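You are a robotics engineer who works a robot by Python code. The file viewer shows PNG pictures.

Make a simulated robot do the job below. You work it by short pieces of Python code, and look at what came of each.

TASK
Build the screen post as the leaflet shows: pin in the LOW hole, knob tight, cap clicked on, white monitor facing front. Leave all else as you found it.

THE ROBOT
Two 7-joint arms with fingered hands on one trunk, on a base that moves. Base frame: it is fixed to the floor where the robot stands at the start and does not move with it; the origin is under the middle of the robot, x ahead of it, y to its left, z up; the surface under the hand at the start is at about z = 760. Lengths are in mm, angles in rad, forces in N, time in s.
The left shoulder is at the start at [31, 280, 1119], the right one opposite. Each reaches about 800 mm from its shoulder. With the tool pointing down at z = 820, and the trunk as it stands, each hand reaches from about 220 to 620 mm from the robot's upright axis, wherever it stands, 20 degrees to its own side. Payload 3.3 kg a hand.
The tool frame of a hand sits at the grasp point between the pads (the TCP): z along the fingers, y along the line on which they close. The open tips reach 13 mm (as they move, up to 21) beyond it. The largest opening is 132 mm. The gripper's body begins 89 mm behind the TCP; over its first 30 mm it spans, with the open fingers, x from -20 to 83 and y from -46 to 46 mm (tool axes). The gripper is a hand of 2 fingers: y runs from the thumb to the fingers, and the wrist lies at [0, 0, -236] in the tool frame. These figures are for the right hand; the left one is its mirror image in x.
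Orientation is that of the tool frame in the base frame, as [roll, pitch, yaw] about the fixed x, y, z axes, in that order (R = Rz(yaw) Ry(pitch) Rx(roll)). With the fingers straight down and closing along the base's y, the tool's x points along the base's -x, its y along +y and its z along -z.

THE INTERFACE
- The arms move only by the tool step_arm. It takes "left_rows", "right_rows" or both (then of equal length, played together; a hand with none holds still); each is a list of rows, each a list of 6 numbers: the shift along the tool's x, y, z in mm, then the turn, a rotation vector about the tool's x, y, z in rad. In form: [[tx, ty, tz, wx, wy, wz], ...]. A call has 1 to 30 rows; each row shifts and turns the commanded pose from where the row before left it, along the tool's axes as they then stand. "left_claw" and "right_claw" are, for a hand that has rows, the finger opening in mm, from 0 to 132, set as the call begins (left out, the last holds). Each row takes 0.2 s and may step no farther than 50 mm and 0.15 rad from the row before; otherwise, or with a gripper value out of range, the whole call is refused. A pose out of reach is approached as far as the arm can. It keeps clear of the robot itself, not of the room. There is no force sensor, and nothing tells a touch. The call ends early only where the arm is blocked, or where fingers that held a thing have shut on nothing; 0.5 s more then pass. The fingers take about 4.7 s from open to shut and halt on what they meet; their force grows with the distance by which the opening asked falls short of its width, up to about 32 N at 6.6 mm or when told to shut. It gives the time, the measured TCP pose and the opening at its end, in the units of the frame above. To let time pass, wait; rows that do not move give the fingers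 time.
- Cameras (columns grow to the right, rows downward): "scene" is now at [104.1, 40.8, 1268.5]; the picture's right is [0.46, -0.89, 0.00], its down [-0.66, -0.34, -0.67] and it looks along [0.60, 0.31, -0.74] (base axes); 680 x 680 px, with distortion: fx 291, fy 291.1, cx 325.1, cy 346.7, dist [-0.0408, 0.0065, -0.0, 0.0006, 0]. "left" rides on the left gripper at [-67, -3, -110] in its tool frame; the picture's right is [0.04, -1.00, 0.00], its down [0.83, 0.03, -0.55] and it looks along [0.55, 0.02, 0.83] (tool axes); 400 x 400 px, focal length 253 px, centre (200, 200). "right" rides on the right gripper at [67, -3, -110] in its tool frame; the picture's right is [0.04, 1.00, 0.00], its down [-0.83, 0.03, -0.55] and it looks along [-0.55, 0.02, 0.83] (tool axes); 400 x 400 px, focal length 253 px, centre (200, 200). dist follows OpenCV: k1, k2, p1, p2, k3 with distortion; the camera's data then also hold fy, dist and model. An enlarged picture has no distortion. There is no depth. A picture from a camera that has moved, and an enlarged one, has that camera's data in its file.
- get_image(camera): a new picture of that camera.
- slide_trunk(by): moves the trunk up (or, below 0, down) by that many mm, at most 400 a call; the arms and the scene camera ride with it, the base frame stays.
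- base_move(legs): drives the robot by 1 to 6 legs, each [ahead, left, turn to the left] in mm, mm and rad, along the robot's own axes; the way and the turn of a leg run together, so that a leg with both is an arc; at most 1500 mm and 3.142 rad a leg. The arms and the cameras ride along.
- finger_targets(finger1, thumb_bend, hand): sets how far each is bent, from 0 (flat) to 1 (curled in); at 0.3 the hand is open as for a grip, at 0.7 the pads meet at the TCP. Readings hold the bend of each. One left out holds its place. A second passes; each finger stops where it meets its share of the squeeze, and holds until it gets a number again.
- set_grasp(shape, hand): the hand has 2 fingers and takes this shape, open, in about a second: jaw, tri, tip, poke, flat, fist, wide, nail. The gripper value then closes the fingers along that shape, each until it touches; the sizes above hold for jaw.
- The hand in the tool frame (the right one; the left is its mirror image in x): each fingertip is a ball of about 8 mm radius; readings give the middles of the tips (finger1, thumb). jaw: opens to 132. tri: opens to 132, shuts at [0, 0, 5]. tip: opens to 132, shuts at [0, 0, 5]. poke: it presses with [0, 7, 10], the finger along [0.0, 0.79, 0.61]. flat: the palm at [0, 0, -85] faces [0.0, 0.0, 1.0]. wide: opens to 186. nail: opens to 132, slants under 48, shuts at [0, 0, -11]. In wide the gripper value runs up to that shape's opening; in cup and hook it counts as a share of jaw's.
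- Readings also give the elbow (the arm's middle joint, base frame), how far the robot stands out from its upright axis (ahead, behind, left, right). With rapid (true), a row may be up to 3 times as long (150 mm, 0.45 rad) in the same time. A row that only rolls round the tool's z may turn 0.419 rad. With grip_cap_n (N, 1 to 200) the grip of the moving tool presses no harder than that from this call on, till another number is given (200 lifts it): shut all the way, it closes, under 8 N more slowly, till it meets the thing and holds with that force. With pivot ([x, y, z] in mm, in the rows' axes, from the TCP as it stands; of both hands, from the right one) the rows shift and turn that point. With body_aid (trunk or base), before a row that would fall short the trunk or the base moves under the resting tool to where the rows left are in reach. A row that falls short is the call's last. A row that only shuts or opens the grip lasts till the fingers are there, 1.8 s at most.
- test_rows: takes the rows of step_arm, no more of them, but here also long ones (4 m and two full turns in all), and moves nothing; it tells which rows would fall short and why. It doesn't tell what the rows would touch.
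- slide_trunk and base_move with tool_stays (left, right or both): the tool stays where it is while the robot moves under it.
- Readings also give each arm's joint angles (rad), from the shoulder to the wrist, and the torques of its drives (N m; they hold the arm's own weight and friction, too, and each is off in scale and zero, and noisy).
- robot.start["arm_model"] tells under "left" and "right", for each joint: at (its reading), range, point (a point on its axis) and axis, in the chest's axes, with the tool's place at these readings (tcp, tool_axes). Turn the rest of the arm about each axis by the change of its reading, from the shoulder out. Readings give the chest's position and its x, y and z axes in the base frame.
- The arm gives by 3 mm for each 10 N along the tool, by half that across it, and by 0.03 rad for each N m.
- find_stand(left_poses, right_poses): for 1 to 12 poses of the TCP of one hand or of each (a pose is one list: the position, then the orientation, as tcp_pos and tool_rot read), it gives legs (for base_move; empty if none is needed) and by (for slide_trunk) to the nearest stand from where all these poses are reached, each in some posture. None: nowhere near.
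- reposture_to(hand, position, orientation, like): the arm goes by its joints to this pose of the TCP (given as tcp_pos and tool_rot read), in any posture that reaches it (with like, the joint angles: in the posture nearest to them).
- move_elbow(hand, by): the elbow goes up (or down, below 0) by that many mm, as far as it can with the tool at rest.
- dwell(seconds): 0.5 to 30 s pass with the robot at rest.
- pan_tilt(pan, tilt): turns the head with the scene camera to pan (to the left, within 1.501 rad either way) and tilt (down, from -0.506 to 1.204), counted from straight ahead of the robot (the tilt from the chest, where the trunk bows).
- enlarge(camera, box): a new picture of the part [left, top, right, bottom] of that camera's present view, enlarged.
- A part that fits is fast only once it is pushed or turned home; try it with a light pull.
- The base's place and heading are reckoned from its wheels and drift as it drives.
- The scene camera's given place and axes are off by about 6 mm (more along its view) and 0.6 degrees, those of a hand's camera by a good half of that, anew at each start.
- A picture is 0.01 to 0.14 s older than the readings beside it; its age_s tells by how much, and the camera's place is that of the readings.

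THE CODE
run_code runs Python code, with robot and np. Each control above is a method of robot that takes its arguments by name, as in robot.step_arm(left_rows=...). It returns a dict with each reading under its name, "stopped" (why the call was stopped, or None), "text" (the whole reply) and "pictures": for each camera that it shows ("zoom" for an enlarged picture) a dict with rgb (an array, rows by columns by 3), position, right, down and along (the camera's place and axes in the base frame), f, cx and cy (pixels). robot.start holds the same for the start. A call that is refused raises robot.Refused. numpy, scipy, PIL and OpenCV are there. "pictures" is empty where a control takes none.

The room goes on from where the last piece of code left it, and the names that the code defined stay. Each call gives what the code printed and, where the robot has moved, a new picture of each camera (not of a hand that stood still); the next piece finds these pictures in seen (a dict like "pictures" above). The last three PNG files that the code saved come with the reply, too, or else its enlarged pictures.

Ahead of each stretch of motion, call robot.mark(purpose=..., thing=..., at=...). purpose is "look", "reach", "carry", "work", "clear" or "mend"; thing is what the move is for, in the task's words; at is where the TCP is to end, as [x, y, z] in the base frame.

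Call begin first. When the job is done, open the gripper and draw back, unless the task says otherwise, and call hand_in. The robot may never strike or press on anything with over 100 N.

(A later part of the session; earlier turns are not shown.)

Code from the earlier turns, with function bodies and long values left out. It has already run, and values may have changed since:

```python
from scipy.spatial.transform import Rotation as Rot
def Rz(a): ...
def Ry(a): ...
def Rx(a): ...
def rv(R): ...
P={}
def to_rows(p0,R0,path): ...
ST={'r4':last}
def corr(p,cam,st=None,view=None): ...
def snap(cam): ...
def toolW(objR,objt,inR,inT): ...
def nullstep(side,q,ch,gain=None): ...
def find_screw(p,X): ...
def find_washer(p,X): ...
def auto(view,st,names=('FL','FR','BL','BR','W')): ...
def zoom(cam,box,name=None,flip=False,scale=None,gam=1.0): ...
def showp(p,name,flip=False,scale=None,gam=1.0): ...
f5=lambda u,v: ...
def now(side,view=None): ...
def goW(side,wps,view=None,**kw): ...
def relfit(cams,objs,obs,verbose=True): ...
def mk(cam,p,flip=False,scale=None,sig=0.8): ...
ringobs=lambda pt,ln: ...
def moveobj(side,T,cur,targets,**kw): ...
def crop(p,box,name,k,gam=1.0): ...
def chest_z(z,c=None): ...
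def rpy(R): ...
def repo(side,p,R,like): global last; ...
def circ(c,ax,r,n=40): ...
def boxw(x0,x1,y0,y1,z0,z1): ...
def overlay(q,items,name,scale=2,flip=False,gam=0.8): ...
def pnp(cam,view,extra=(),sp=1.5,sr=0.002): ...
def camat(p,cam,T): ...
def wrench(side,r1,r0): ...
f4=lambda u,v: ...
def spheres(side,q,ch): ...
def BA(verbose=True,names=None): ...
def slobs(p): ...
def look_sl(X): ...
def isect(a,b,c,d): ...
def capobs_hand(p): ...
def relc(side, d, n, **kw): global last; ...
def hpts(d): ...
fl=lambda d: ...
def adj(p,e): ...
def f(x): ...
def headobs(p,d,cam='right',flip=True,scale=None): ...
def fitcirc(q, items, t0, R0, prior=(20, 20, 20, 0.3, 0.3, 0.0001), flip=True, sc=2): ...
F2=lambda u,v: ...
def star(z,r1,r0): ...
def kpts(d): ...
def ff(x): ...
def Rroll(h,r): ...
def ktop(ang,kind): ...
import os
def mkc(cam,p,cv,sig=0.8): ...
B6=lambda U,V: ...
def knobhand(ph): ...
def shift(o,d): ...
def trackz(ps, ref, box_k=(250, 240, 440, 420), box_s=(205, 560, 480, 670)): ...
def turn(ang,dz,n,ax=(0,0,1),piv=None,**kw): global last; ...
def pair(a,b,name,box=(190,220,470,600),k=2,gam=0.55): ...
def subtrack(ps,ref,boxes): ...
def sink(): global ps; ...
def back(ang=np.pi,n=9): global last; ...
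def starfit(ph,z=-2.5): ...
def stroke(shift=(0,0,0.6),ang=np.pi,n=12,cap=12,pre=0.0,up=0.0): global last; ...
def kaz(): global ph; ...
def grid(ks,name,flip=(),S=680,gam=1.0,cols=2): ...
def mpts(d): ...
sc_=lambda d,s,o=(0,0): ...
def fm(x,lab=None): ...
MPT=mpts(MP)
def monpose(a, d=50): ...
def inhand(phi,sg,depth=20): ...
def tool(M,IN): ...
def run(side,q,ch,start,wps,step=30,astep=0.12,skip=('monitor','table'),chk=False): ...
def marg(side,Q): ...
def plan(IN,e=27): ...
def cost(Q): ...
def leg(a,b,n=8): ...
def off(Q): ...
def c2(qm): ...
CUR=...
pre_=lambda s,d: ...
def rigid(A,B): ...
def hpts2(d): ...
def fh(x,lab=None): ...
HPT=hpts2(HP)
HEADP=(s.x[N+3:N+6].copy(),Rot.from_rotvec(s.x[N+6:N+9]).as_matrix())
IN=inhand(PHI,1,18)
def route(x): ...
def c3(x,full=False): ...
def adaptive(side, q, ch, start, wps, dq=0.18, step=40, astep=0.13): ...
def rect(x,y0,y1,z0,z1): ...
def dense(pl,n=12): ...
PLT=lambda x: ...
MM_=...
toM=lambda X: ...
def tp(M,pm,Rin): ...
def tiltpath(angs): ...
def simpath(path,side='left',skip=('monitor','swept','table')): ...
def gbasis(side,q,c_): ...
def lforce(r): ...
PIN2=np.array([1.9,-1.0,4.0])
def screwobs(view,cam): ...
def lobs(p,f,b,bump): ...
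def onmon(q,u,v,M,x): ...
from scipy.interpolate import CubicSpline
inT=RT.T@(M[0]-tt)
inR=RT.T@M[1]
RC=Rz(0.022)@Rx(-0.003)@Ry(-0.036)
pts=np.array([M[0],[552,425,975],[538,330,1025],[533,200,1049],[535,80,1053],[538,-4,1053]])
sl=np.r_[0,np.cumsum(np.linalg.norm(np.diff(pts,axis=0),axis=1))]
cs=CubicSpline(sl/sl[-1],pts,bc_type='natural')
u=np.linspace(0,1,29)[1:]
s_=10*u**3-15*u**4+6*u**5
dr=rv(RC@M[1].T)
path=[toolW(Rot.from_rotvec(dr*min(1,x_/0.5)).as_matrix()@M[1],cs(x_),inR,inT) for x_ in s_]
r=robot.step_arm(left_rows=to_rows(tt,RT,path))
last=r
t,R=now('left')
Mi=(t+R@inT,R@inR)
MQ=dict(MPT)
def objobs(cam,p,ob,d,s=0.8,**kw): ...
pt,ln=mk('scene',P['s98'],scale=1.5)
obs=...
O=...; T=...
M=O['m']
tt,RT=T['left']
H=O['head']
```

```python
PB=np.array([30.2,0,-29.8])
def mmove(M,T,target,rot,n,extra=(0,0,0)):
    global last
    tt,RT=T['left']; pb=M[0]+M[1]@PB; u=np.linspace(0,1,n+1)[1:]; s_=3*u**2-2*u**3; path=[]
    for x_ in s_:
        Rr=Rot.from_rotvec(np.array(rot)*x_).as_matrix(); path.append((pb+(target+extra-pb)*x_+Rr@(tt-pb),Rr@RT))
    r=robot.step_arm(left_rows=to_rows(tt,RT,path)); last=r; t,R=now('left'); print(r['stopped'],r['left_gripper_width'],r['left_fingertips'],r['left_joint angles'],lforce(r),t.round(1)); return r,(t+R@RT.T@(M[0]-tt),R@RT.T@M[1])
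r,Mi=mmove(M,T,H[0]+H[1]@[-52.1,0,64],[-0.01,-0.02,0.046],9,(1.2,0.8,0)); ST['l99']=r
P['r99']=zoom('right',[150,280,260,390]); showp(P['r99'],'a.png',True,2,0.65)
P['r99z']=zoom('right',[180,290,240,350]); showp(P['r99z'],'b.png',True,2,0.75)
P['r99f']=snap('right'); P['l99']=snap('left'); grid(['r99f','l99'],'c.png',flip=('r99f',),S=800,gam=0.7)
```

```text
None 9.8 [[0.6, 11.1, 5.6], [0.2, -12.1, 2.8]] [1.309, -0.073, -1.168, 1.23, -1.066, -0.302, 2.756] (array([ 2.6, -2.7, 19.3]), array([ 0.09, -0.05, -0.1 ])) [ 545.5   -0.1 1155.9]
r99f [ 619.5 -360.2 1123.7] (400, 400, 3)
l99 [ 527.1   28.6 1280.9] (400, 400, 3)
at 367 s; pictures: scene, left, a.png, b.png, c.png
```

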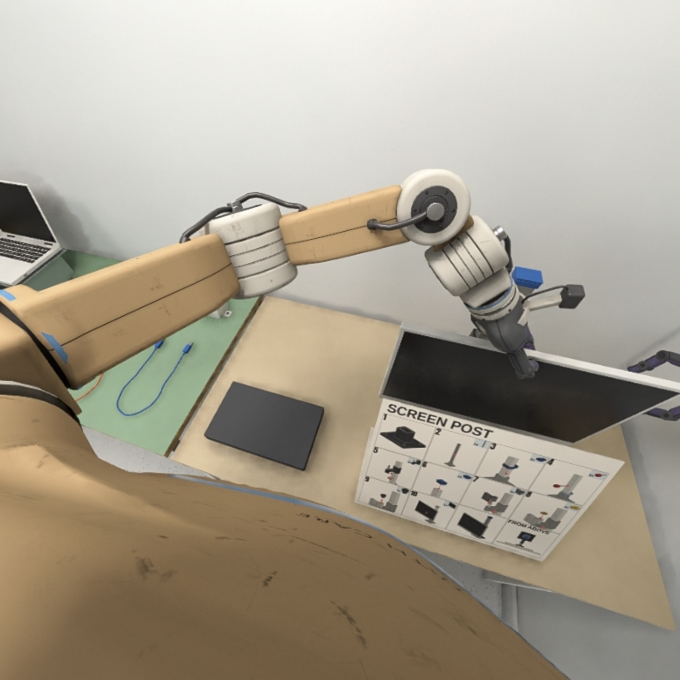

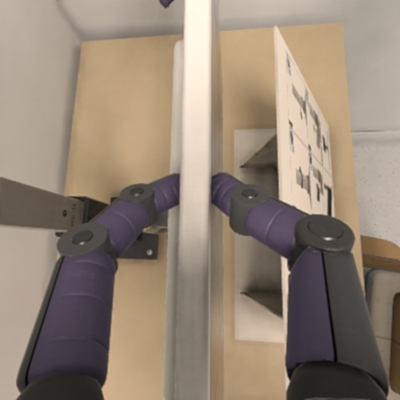

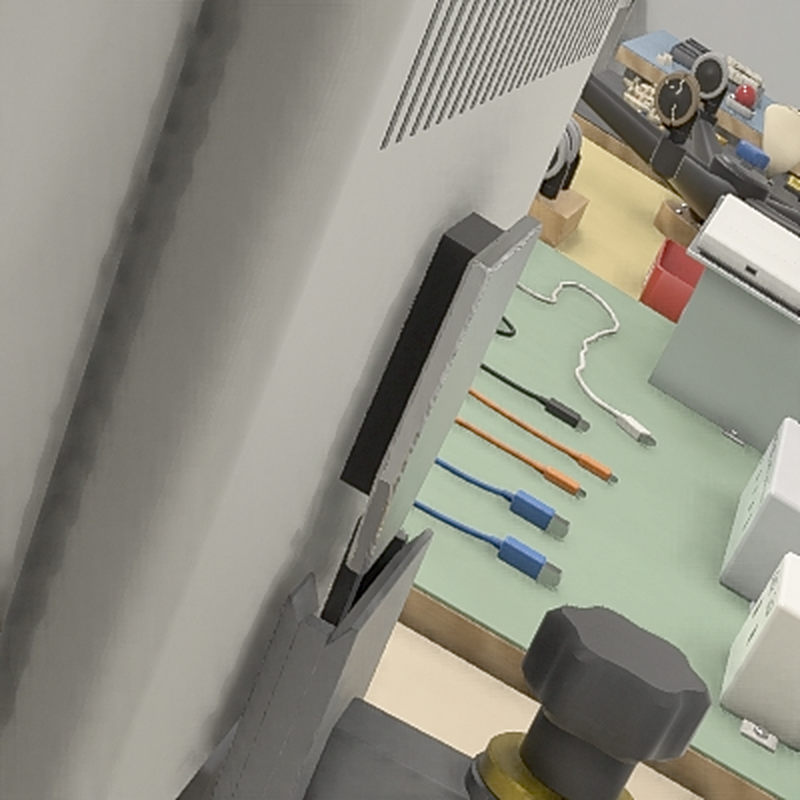

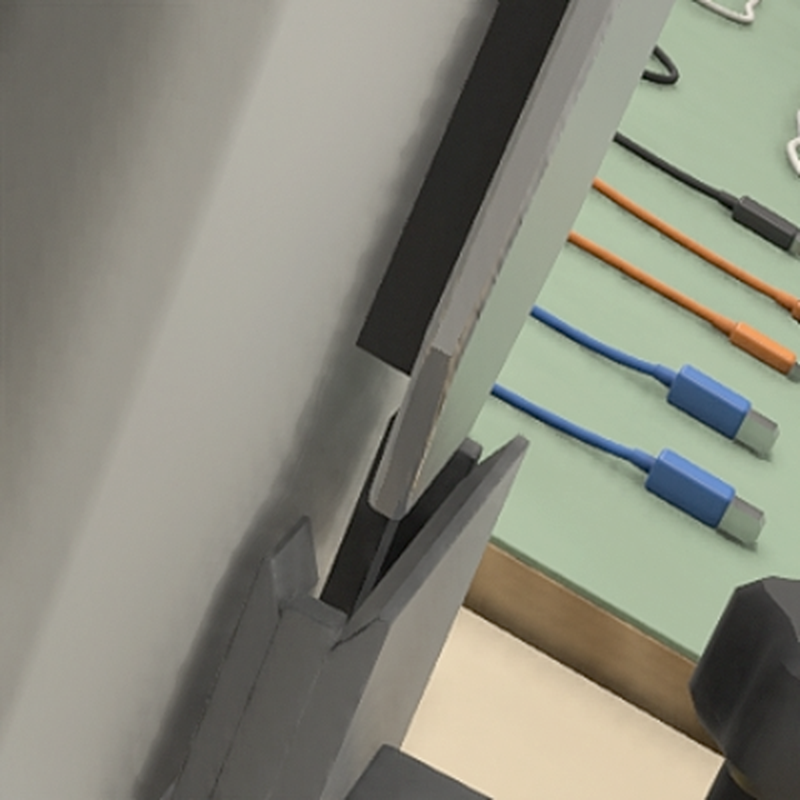

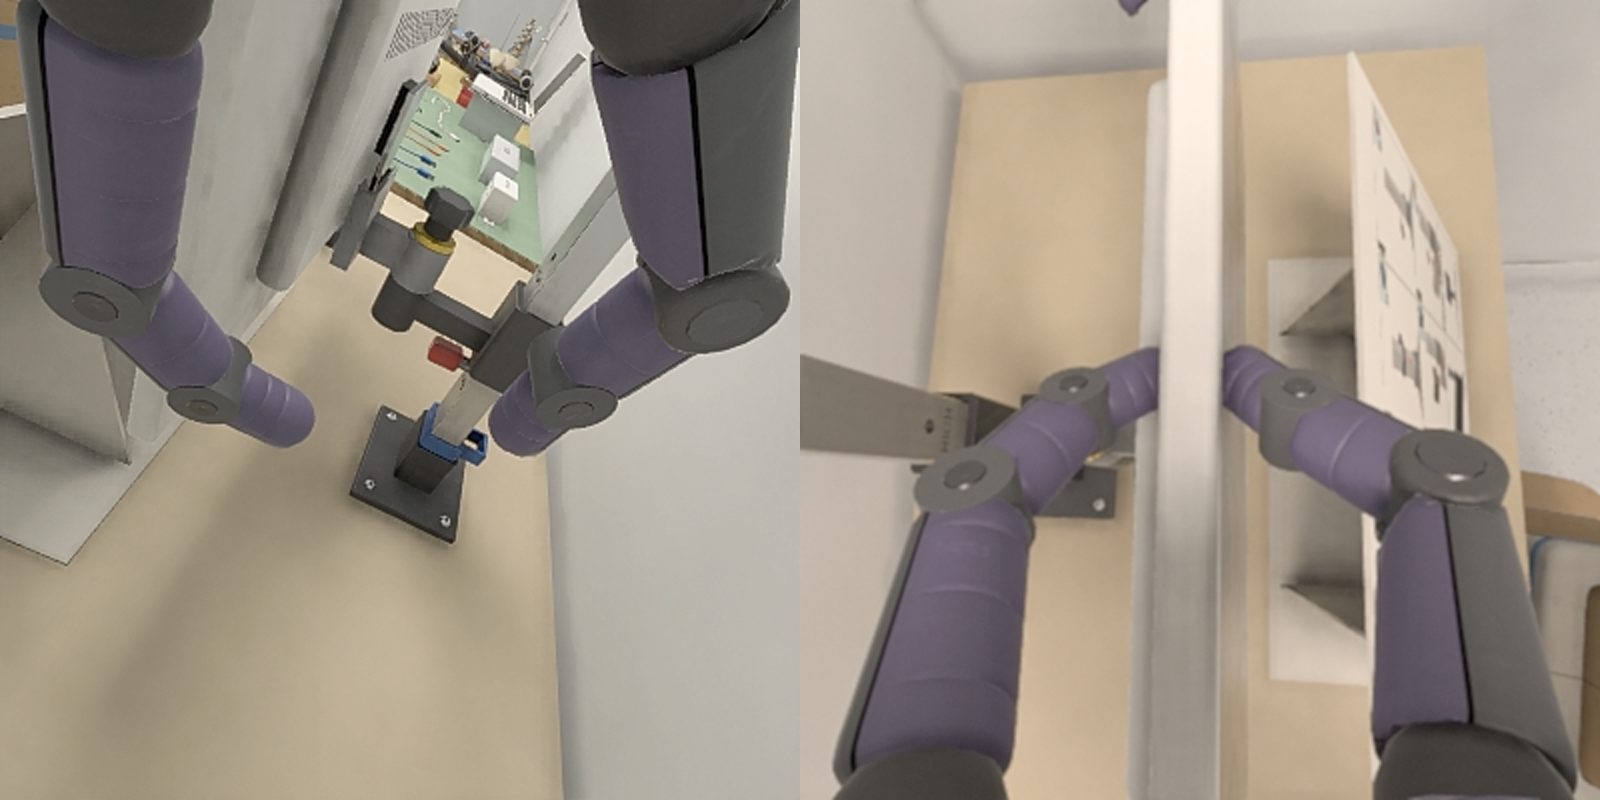

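```python
import inspect
print(MQ.keys(), HPT.keys())
showp(P['r99'],'a.png',True,2,0.8); showp(P['r99z'],'b.png',True,2,0.8); showp(P['r99f'],'c.png',True,2,0.8)
```

```text
dict_keys(['T+', 'B+', 'Tf+', 'Bf+', 'pt+', 'pc+', 'pb+', 'v0+', 'v1+', 'T-', 'B-', 'Tf-', 'Bf-', 'pt-', 'pc-', 'pb-', 'v0-', 'v1-', 'pbi-', 'pti-', 'pci-']) dict_keys(['hole', 'bt+', 'ft+', 'lt+', 'bb+', 'fb+', '1W+', '1i+', '2W+', '2i+', 'fl+', 'fl2+', 'nt+', 'nb+', 'ht+', 'hb+', 'bt-', 'ft-', 'lt-', 'bb-', 'fb-', '1W-', '1i-', '2W-', '2i-', 'fl-', 'fl2-', 'nt-', 'nb-', 'ht-', 'hb-'])
(cam, p, flip=False, scale=None, sig=0.8)
at 367 s; pictures: a.png, b.png, c.png
```

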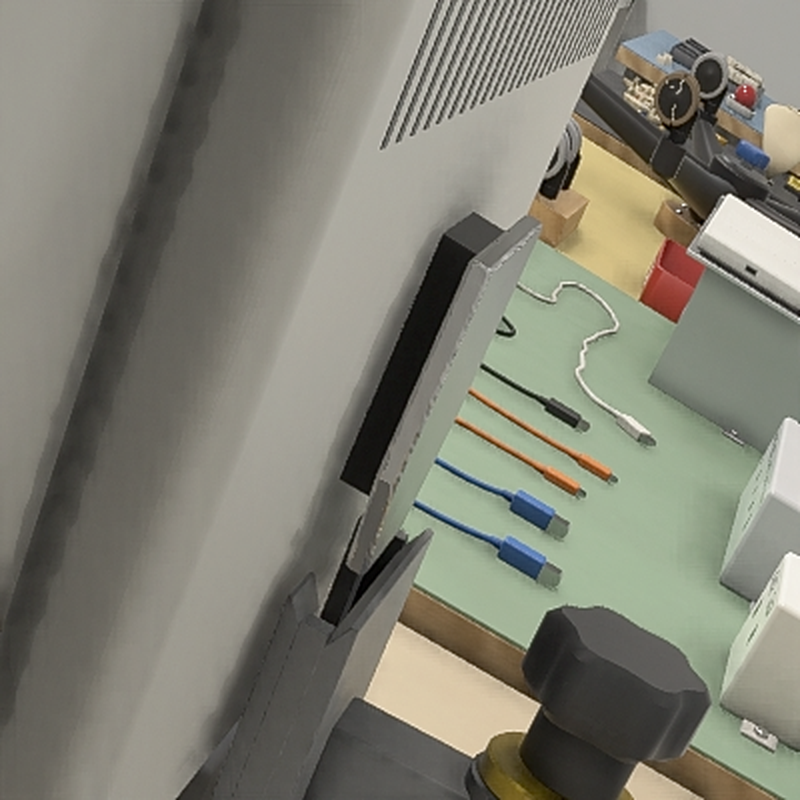

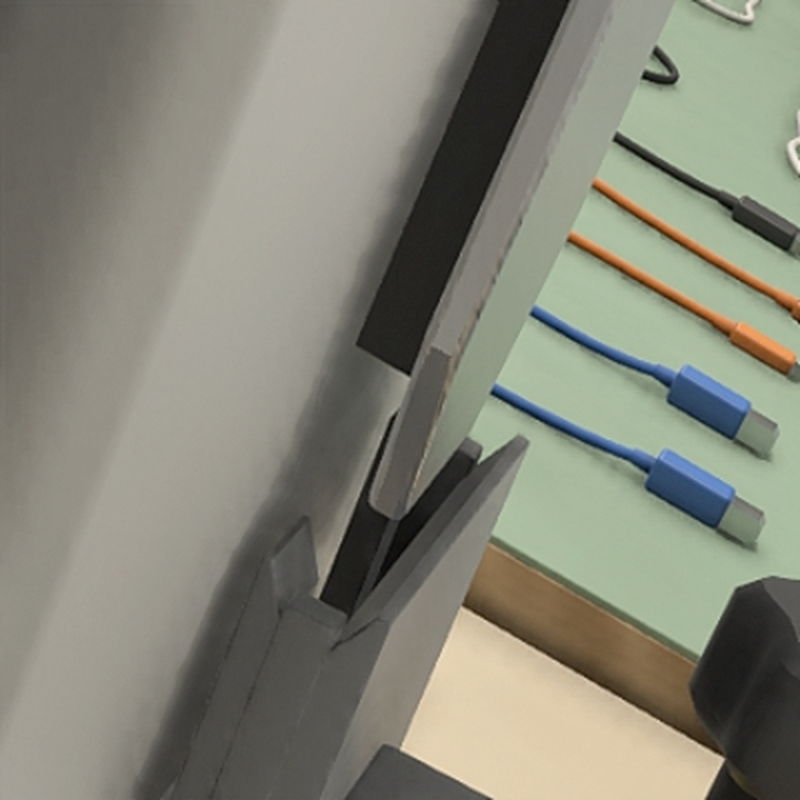

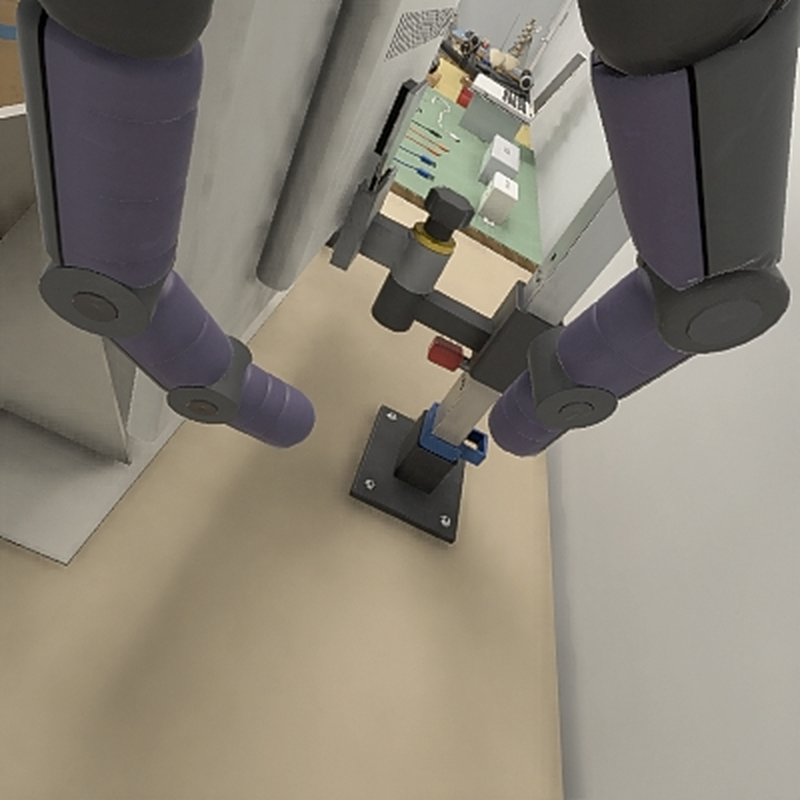

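```python
import dis
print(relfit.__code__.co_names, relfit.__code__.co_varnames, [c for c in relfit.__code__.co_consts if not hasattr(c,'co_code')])
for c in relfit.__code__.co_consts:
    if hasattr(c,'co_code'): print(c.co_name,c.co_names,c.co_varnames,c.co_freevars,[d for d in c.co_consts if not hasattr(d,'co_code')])
print(type(T), {k:(np.round(v[0],1)) for k,v in T.items()}, type(O), {k:(np.round(v[0],1)) for k,v in O.items()})
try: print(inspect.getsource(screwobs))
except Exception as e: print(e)
print(len(obs), [(o[0],o[2],o[3]) for o in obs])
dis.dis(relfit,depth=0)
```

```text
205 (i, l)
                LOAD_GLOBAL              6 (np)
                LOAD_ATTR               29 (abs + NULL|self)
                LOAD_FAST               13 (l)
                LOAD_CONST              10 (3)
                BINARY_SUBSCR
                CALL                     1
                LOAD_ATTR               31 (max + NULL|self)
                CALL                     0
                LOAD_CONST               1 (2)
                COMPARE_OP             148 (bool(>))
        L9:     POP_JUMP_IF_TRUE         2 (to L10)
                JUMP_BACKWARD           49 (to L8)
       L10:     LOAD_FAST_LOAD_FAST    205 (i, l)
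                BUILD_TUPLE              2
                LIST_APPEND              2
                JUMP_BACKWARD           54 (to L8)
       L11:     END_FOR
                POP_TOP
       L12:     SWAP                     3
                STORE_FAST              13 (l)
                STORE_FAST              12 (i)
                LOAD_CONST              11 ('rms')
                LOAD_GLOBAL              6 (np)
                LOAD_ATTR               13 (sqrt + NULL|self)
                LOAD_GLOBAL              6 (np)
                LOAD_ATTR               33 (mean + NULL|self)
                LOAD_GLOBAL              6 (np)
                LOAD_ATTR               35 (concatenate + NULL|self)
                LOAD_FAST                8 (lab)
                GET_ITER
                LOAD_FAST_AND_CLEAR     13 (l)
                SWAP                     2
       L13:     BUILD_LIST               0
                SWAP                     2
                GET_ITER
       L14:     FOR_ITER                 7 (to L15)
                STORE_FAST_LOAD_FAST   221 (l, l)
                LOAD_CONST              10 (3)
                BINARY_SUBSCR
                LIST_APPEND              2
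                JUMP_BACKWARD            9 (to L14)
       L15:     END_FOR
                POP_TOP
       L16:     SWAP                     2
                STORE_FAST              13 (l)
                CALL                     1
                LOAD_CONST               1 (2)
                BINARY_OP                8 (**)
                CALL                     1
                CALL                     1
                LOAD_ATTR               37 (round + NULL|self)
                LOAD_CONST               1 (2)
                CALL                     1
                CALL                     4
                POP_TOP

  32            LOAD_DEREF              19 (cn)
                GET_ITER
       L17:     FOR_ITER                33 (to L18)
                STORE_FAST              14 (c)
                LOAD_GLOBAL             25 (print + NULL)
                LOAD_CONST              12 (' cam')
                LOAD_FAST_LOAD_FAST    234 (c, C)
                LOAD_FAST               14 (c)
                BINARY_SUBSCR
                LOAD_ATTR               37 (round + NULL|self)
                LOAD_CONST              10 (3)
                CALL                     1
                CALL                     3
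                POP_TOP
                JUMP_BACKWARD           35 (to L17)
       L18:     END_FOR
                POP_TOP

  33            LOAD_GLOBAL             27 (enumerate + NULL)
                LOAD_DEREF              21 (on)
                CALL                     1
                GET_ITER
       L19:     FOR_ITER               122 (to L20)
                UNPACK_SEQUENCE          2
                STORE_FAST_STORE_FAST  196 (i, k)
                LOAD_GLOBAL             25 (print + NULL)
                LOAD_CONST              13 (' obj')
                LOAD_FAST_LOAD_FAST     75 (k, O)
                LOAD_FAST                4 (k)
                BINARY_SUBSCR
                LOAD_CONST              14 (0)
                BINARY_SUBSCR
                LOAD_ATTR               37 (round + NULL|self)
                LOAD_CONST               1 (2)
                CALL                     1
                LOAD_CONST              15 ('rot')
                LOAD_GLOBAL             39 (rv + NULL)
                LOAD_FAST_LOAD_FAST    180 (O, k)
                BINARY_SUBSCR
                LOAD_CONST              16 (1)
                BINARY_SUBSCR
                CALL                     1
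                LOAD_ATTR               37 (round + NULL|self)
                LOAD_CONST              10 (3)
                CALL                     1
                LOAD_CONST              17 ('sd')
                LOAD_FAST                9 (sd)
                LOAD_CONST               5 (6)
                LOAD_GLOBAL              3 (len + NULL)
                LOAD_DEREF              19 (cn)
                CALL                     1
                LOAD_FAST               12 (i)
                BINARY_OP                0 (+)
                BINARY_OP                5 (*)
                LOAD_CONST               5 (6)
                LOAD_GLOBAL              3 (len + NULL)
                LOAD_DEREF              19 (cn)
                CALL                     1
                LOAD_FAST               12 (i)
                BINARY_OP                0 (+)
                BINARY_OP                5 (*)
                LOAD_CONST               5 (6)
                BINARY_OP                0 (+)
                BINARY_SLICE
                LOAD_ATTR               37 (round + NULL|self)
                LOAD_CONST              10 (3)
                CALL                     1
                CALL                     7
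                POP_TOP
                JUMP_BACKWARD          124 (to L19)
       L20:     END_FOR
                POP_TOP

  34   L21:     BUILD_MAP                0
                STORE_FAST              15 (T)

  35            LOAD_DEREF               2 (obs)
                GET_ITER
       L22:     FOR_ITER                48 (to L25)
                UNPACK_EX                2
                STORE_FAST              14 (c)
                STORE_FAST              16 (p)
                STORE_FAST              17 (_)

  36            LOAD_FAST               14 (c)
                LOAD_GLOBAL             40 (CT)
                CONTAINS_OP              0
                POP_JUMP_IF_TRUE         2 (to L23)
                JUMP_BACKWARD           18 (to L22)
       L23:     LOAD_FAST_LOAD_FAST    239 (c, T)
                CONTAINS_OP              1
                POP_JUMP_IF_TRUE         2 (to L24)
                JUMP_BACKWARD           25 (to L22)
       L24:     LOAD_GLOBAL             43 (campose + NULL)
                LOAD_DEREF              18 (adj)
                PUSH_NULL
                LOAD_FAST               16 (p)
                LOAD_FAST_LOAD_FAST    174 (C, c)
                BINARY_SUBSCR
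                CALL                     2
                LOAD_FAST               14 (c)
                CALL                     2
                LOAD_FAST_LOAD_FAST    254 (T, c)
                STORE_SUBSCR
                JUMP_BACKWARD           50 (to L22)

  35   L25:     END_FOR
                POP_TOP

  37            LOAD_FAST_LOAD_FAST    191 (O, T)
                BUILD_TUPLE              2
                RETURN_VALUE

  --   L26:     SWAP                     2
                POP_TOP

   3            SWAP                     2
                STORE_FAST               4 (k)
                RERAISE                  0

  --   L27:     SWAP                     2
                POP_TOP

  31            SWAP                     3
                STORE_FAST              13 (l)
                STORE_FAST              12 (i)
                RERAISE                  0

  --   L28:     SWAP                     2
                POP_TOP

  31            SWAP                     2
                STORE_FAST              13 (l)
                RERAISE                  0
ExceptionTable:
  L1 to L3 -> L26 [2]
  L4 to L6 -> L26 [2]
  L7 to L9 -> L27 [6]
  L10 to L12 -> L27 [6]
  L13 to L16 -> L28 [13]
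at 367 s; pictures: none, as the robot has not moved
```

```python
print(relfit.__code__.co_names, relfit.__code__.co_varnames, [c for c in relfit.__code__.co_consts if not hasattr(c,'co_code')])
def short(code):
    out=[]
    for i in dis.get_instructions(code):
        if i.opname in('RESUME','PUSH_NULL','SWAP','COPY_FREE_VARS','MAKE_CELL','POP_TOP','END_FOR'): continue
        out.append((i.argrepr if i.opname.startswith('LOAD') else i.opname.replace('BINARY_','').lower()+':'+i.argrepr).replace(' + NULL|self','').replace(' + NULL',''))
    return ' '.join(out)
for c in relfit.__code__.co_consts:
    if hasattr(c,'co_code'): print('##',c.co_name,short(c)[:2200])
print({k:(np.round(v[0],1)) for k,v in T.items()}, {k:(np.round(v[0],1)) for k,v in O.items()})
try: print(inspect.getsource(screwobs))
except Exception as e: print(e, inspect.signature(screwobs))
```

```text
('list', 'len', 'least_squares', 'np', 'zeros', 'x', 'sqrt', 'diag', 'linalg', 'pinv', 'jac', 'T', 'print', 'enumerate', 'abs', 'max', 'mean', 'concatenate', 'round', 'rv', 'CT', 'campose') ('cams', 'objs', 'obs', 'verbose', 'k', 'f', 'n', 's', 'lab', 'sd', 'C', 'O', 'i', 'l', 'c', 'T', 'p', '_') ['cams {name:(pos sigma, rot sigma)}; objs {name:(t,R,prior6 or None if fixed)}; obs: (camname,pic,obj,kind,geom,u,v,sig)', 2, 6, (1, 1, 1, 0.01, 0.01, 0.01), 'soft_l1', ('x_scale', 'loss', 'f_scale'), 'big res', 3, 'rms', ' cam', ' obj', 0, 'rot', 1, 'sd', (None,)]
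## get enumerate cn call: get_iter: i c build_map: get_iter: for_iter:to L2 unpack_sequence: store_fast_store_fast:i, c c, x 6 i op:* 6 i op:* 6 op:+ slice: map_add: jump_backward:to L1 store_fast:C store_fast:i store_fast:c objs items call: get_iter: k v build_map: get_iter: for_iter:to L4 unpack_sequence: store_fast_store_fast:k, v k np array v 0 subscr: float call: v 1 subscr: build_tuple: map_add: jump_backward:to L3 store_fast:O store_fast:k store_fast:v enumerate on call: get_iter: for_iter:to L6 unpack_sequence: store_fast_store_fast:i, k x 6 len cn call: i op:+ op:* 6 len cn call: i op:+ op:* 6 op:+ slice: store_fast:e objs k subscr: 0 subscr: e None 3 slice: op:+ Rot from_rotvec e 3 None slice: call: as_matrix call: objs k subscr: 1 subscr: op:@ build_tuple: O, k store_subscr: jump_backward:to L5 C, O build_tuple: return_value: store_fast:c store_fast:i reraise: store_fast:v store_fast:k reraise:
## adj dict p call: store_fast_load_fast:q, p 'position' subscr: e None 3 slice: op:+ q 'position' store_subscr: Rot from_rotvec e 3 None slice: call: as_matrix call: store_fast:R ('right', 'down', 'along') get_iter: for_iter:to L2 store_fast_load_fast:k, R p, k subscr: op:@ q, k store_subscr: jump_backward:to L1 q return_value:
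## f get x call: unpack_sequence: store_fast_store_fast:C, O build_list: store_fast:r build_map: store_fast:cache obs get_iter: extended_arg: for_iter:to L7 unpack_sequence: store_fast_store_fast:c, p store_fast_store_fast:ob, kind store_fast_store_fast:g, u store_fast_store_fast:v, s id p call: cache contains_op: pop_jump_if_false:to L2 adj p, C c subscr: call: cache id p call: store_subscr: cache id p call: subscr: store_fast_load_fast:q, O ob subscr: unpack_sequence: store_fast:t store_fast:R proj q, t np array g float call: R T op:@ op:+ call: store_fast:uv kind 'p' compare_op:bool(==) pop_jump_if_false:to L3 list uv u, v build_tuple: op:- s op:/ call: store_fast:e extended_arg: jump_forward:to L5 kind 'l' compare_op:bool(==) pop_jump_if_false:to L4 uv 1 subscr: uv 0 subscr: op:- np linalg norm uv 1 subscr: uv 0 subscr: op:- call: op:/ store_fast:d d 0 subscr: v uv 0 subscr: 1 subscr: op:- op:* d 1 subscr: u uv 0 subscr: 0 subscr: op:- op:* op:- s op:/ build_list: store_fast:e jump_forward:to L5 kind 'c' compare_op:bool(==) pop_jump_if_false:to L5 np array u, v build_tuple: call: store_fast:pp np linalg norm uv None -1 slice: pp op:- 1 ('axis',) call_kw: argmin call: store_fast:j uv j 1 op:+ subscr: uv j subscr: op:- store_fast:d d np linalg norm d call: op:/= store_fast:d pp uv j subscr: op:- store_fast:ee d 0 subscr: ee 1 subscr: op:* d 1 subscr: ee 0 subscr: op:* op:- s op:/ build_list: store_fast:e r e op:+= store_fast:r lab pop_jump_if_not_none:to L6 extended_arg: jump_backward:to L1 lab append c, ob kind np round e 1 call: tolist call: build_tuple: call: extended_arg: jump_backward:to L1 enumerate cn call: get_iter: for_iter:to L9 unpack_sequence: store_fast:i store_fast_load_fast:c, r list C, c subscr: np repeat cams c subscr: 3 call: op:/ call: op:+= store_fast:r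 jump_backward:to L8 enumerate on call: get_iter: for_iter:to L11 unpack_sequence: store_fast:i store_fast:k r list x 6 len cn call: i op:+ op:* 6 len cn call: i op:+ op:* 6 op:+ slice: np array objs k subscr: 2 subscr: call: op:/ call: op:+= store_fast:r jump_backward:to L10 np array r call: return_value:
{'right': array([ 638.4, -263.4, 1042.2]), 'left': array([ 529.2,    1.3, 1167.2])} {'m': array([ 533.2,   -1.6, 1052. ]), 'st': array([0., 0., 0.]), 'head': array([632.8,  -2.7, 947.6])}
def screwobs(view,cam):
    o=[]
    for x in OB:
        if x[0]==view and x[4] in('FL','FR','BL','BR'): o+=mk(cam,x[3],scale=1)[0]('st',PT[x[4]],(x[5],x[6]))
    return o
at 367 s; pictures: none, as the robot has not moved
```

```python
obs=[]
obs+=objobs('right',P['r99'],'m',{'pt-':(487,270),'pt+':(542,223),'pti-':(472,260),'v0-':(383,148)},1.2,flip=True)
obs+=objobs('right',P['r99z'],'m',{'pc-':(457,357),'pci-':(428,342),'pb-':(400,520),'pbi-':(369,503)},1.8,flip=True)
obs+=objobs('right',P['r99z'],'head',{'bt-':(388,620),'bt+':(528,440),'ft-':(260,559),'lt-':(303,517)},1.8,flip=True)
obs+=objobs('right',P['r99f'],'m',{'B-':(155,442),'Bf-':(130,430)},1.5,flip=True) if False else []
obs+=lobs(P['l99'],[(424,0),(420,400),(417,800)],[(370,0),(359,400),(349,800)],[])
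O,T=relfit({'right':(2,0.006),'left':(2,0.006)},{'m':(Mi[0],Mi[1],[5,4,4,.02,.03,.02]),'head':(H[0],H[1],[.3,.3,.3,.003,.003,.003])},obs)
def inH(M,X): return (H[1].T@(M[0]+M[1]@np.array(X,float)-H[0])).round(1)
M=O['m']; Hh=O['head']
print('tip in head',(Hh[1].T@(M[0]+M[1]@PB-Hh[0])).round(1),'rel rot',rv(Hh[1].T@M[1]).round(3))
for k in ['pb-','pbi-','pb+','pc-','pc+']: print(k,MQ[k],inH(M,MQ[k]))
for k in ['bt-','ft-','lt-','1W-','1i-','2W-','2i-','fl-']: print(k,HPT[k])
p=snap('scene'); showp(p,'a.png',False,None,0.8)
overlay(corr(P['r99f'],'right',CUR),[(M,MM_)],'b.png',2,True)
showp(P['l99'],'c.png',False,2,0.8)
```

```text
big res [(2, ('right', 'm', 'p', [2.4, 0.8]))] rms 0.94
 cam right [0.825 0.246 0.84  0.001 0.002 0.002]
 cam left [ -0.707   0.009 -11.539   0.002   0.002  -0.003]
 obj m [ 549.6    -8.46 1039.83] rot [ 0.008 -0.008  0.033] sd [0.507 2.25  0.815 0.005 0.007 0.004]
 obj head [632.8   -2.66 947.65] rot [-0.004 -0.029  0.025] sd [0.296 0.299 0.301 0.003 0.003 0.003]
tip in head [-51.1  -3.5  64.1] rel rot [0.013 0.021 0.007]
pb- [32.2, -16.7, -29.8] [-48.9 -20.1  63.9]
pbi- [28.2, -16.7, -29.8] [-52.9 -20.2  64. ]
pb+ [32.2, 16.7, -29.8] [-49.1  13.3  64.4]
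pc- [32.2, -29.8, -10] [-48.4 -33.5  83.6]
pc+ [ 32.26   29.49  -10.148] [-48.8  25.8  84.2]
bt- [-45.518 -35.911  59.857]
ft- [-58.173 -35.911  59.729]
lt- [-58.173 -20.067  59.729]
1W- [-49.439 -35.911  56.649]
1i- [-49.439 -30.568  56.649]
2W- [-54.785 -35.911  56.649]
2i- [-54.785 -30.568  56.649]
fl- [-58.244 -20.067   5.185]
at 367 s; pictures: a.png, b.png, c.png
```

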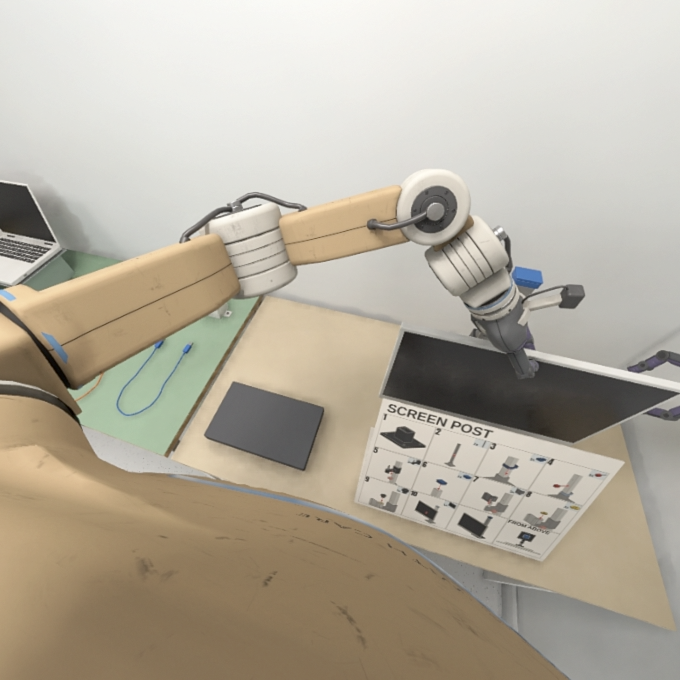

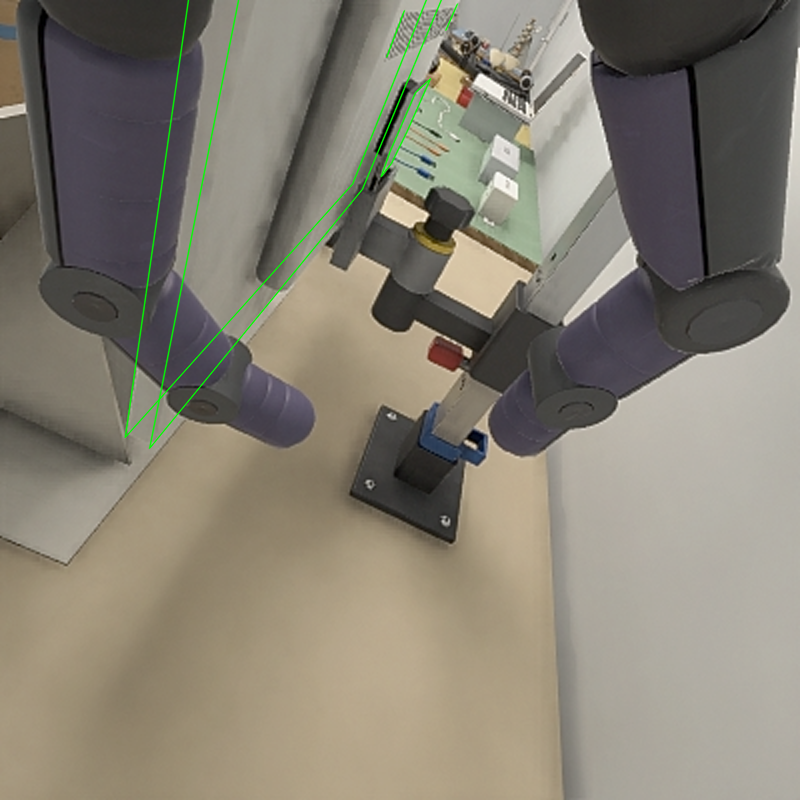

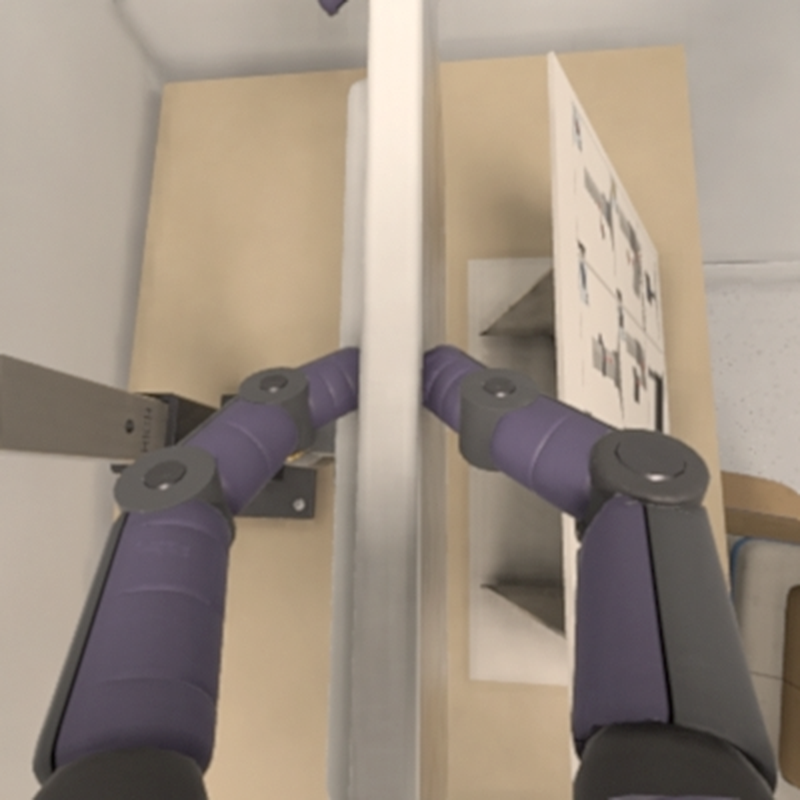

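```python
robot.mark(purpose='carry',thing='white monitor',at=[546,2,1093])
d=H[1]@np.array([-0.8,2.5,-18.0]); print(d)
r=relc('left',d,7); ST['l100']=r; print(lforce(r), r['left_joint angles'], r['chest position'], now('left')[0].round(1))
P['r100']=zoom('right',[150,280,260,390],'a.png',True,2,0.8)
P['r100z']=zoom('right',[180,285,240,345],'b.png',True,2,0.8)
```

```text
[ -0.339   2.417 -18.026]
stop None [542.1, 4.4, 1139.6] w 9.5 [[0.6, 11.1, 5.6], [0.2, -12.1, 2.8]]
(array([ 2.8, -0.7, 15.7]), array([ 0.07, -0.03, -0.13])) [1.276, -0.066, -1.183, 1.225, -1.038, -0.307, 2.724] [123.1, 200.9, 1389.4] [ 544.1    1.9 1139.9]
at 369 s; pictures: scene, left, a.png, b.png
```

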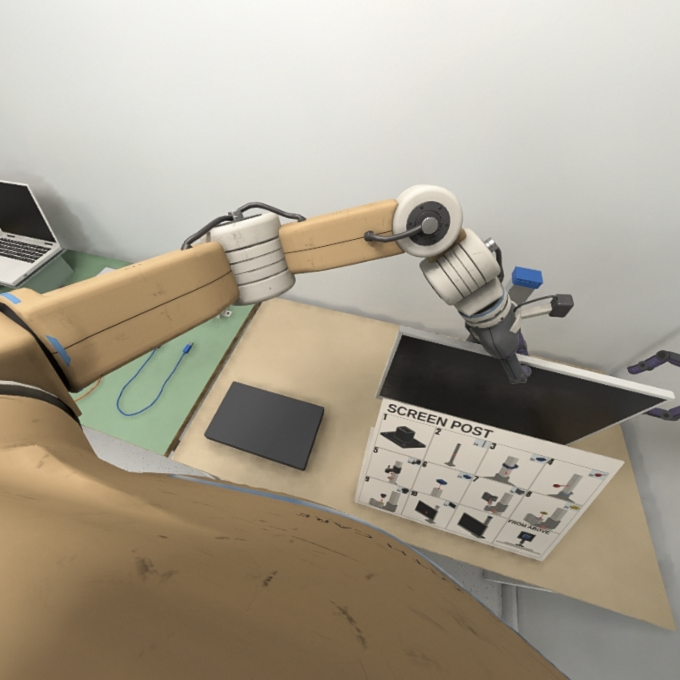

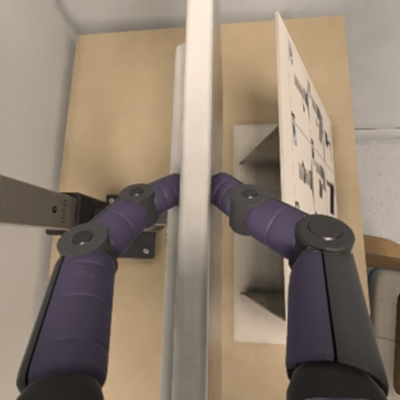

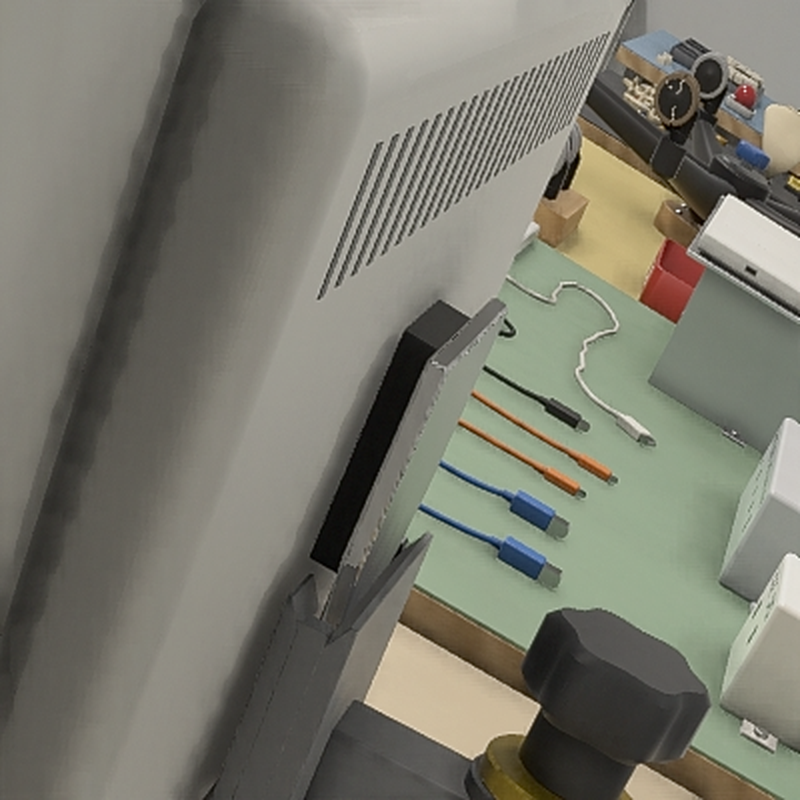

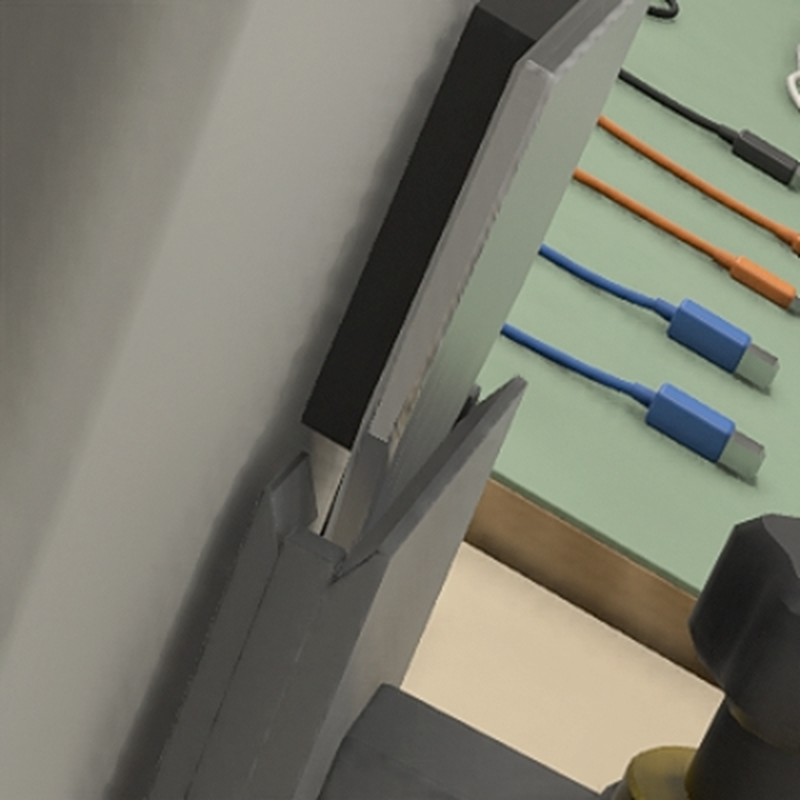

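```python
d=H[1]@np.array([-1.2,0.3,-28.0]); print(d)
r=relc('left',d,9); ST['l101']=r; print(lforce(r), r['left_joint angles'], r['chest position'], now('left')[0].round(1))
P['r101']=zoom('right',[150,260,260,370],'a.png',True,2,0.8)
P['r101z']=zoom('right',[180,285,240,345],'b.png',True,2,0.8)
```

```text
[ -0.391   0.173 -28.024]
stop None [538.2, -1.8, 1131.9] w 11.4 [[0.6, 11.1, 5.6], [0.2, -12.1, 2.8]]
(array([  4.3,  12.7, -22.1]), array([ 0.31, -0.24,  0.23])) [1.239, -0.063, -1.192, 1.211, -0.981, -0.297, 2.67] [115.8, 201.0, 1391.2] [ 540.5   -3.9 1132.9]
at 371 s; pictures: scene, left, a.png, b.png
```

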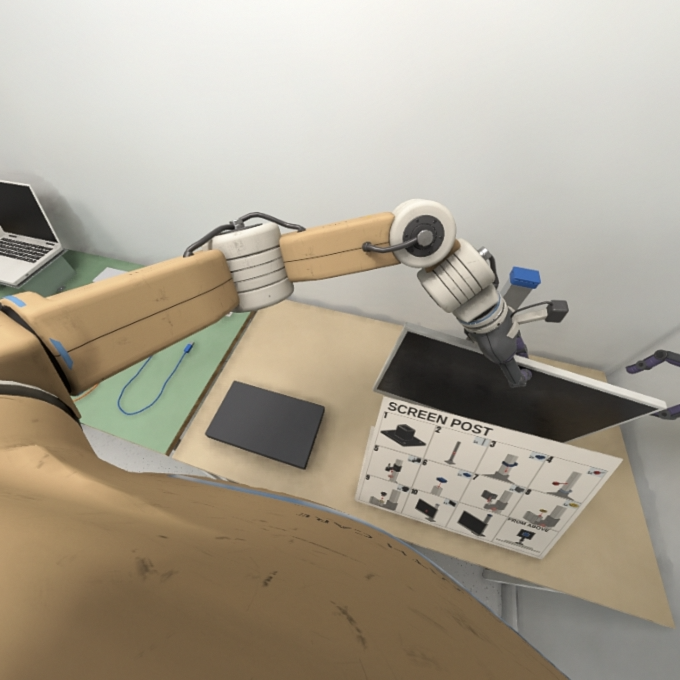

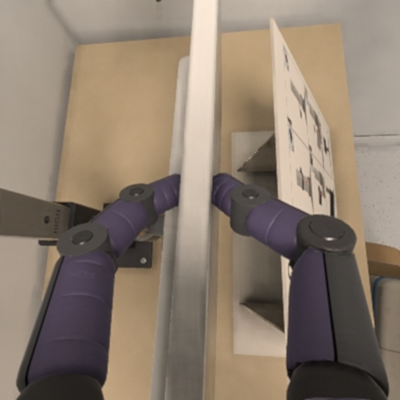

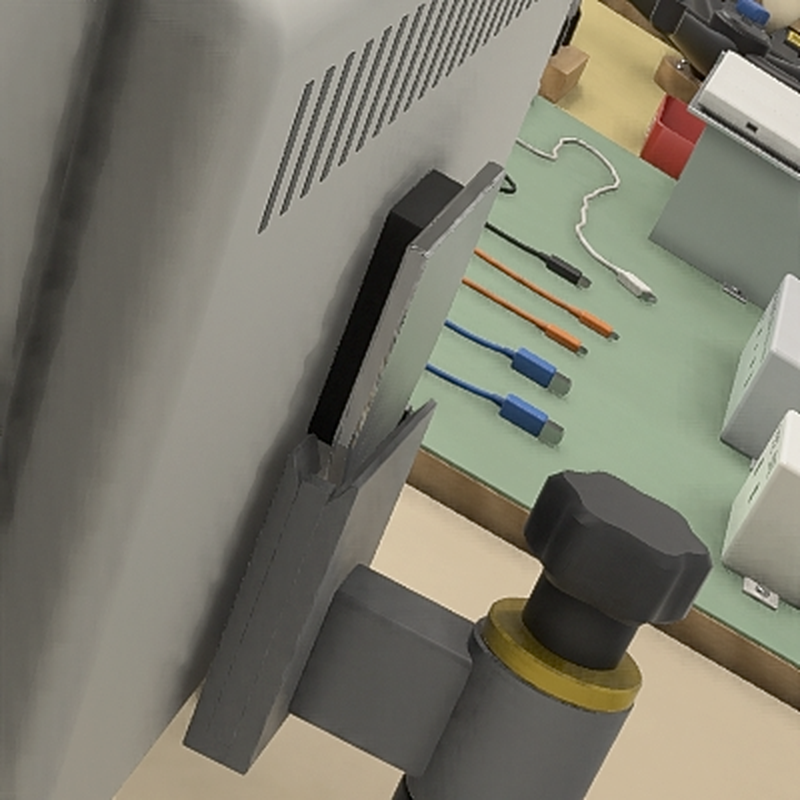

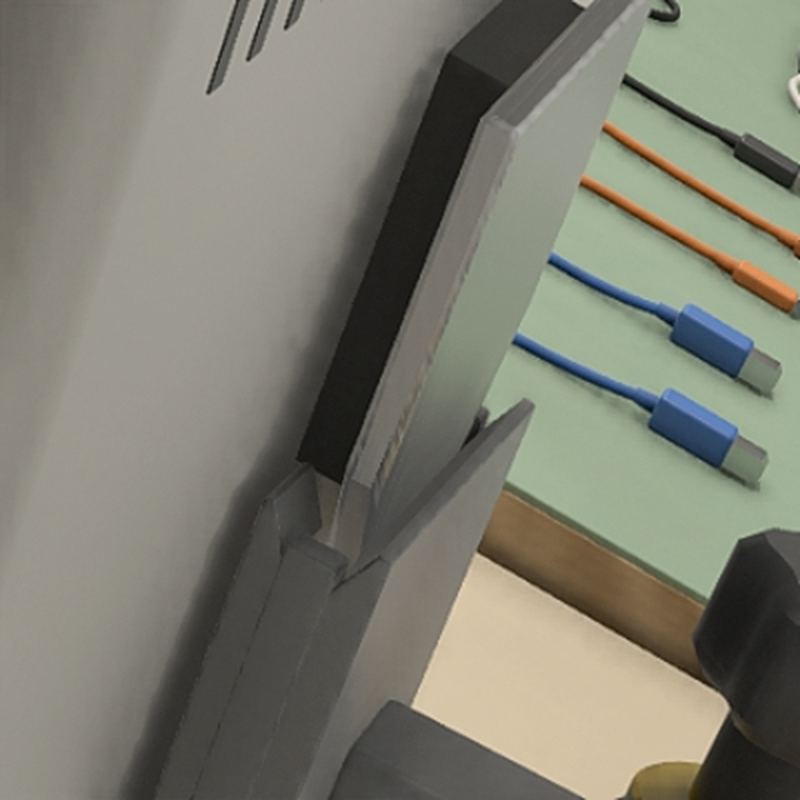

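```python
P['r101f']=snap('right'); P['l101']=snap('left'); P['s101']=snap('scene')
P['r101zz']=zoom('right',[195,293,227,325],'a.png',True,2,0.55)
P['l101z']=zoom('left',[80,160,220,300],'b.png',False,2,0.7)
P['s101z']=zoom('scene',[360,200,680,520],'c.png',False,None,0.8)
P['s101a']=zoom('scene',[365,290,475,400]);P['s101b']=zoom('scene',[570,350,680,460]);P['s101c']=zoom('scene',[470,230,580,340])
```

```text
at 371 s; pictures: a.png, b.png, c.png
```

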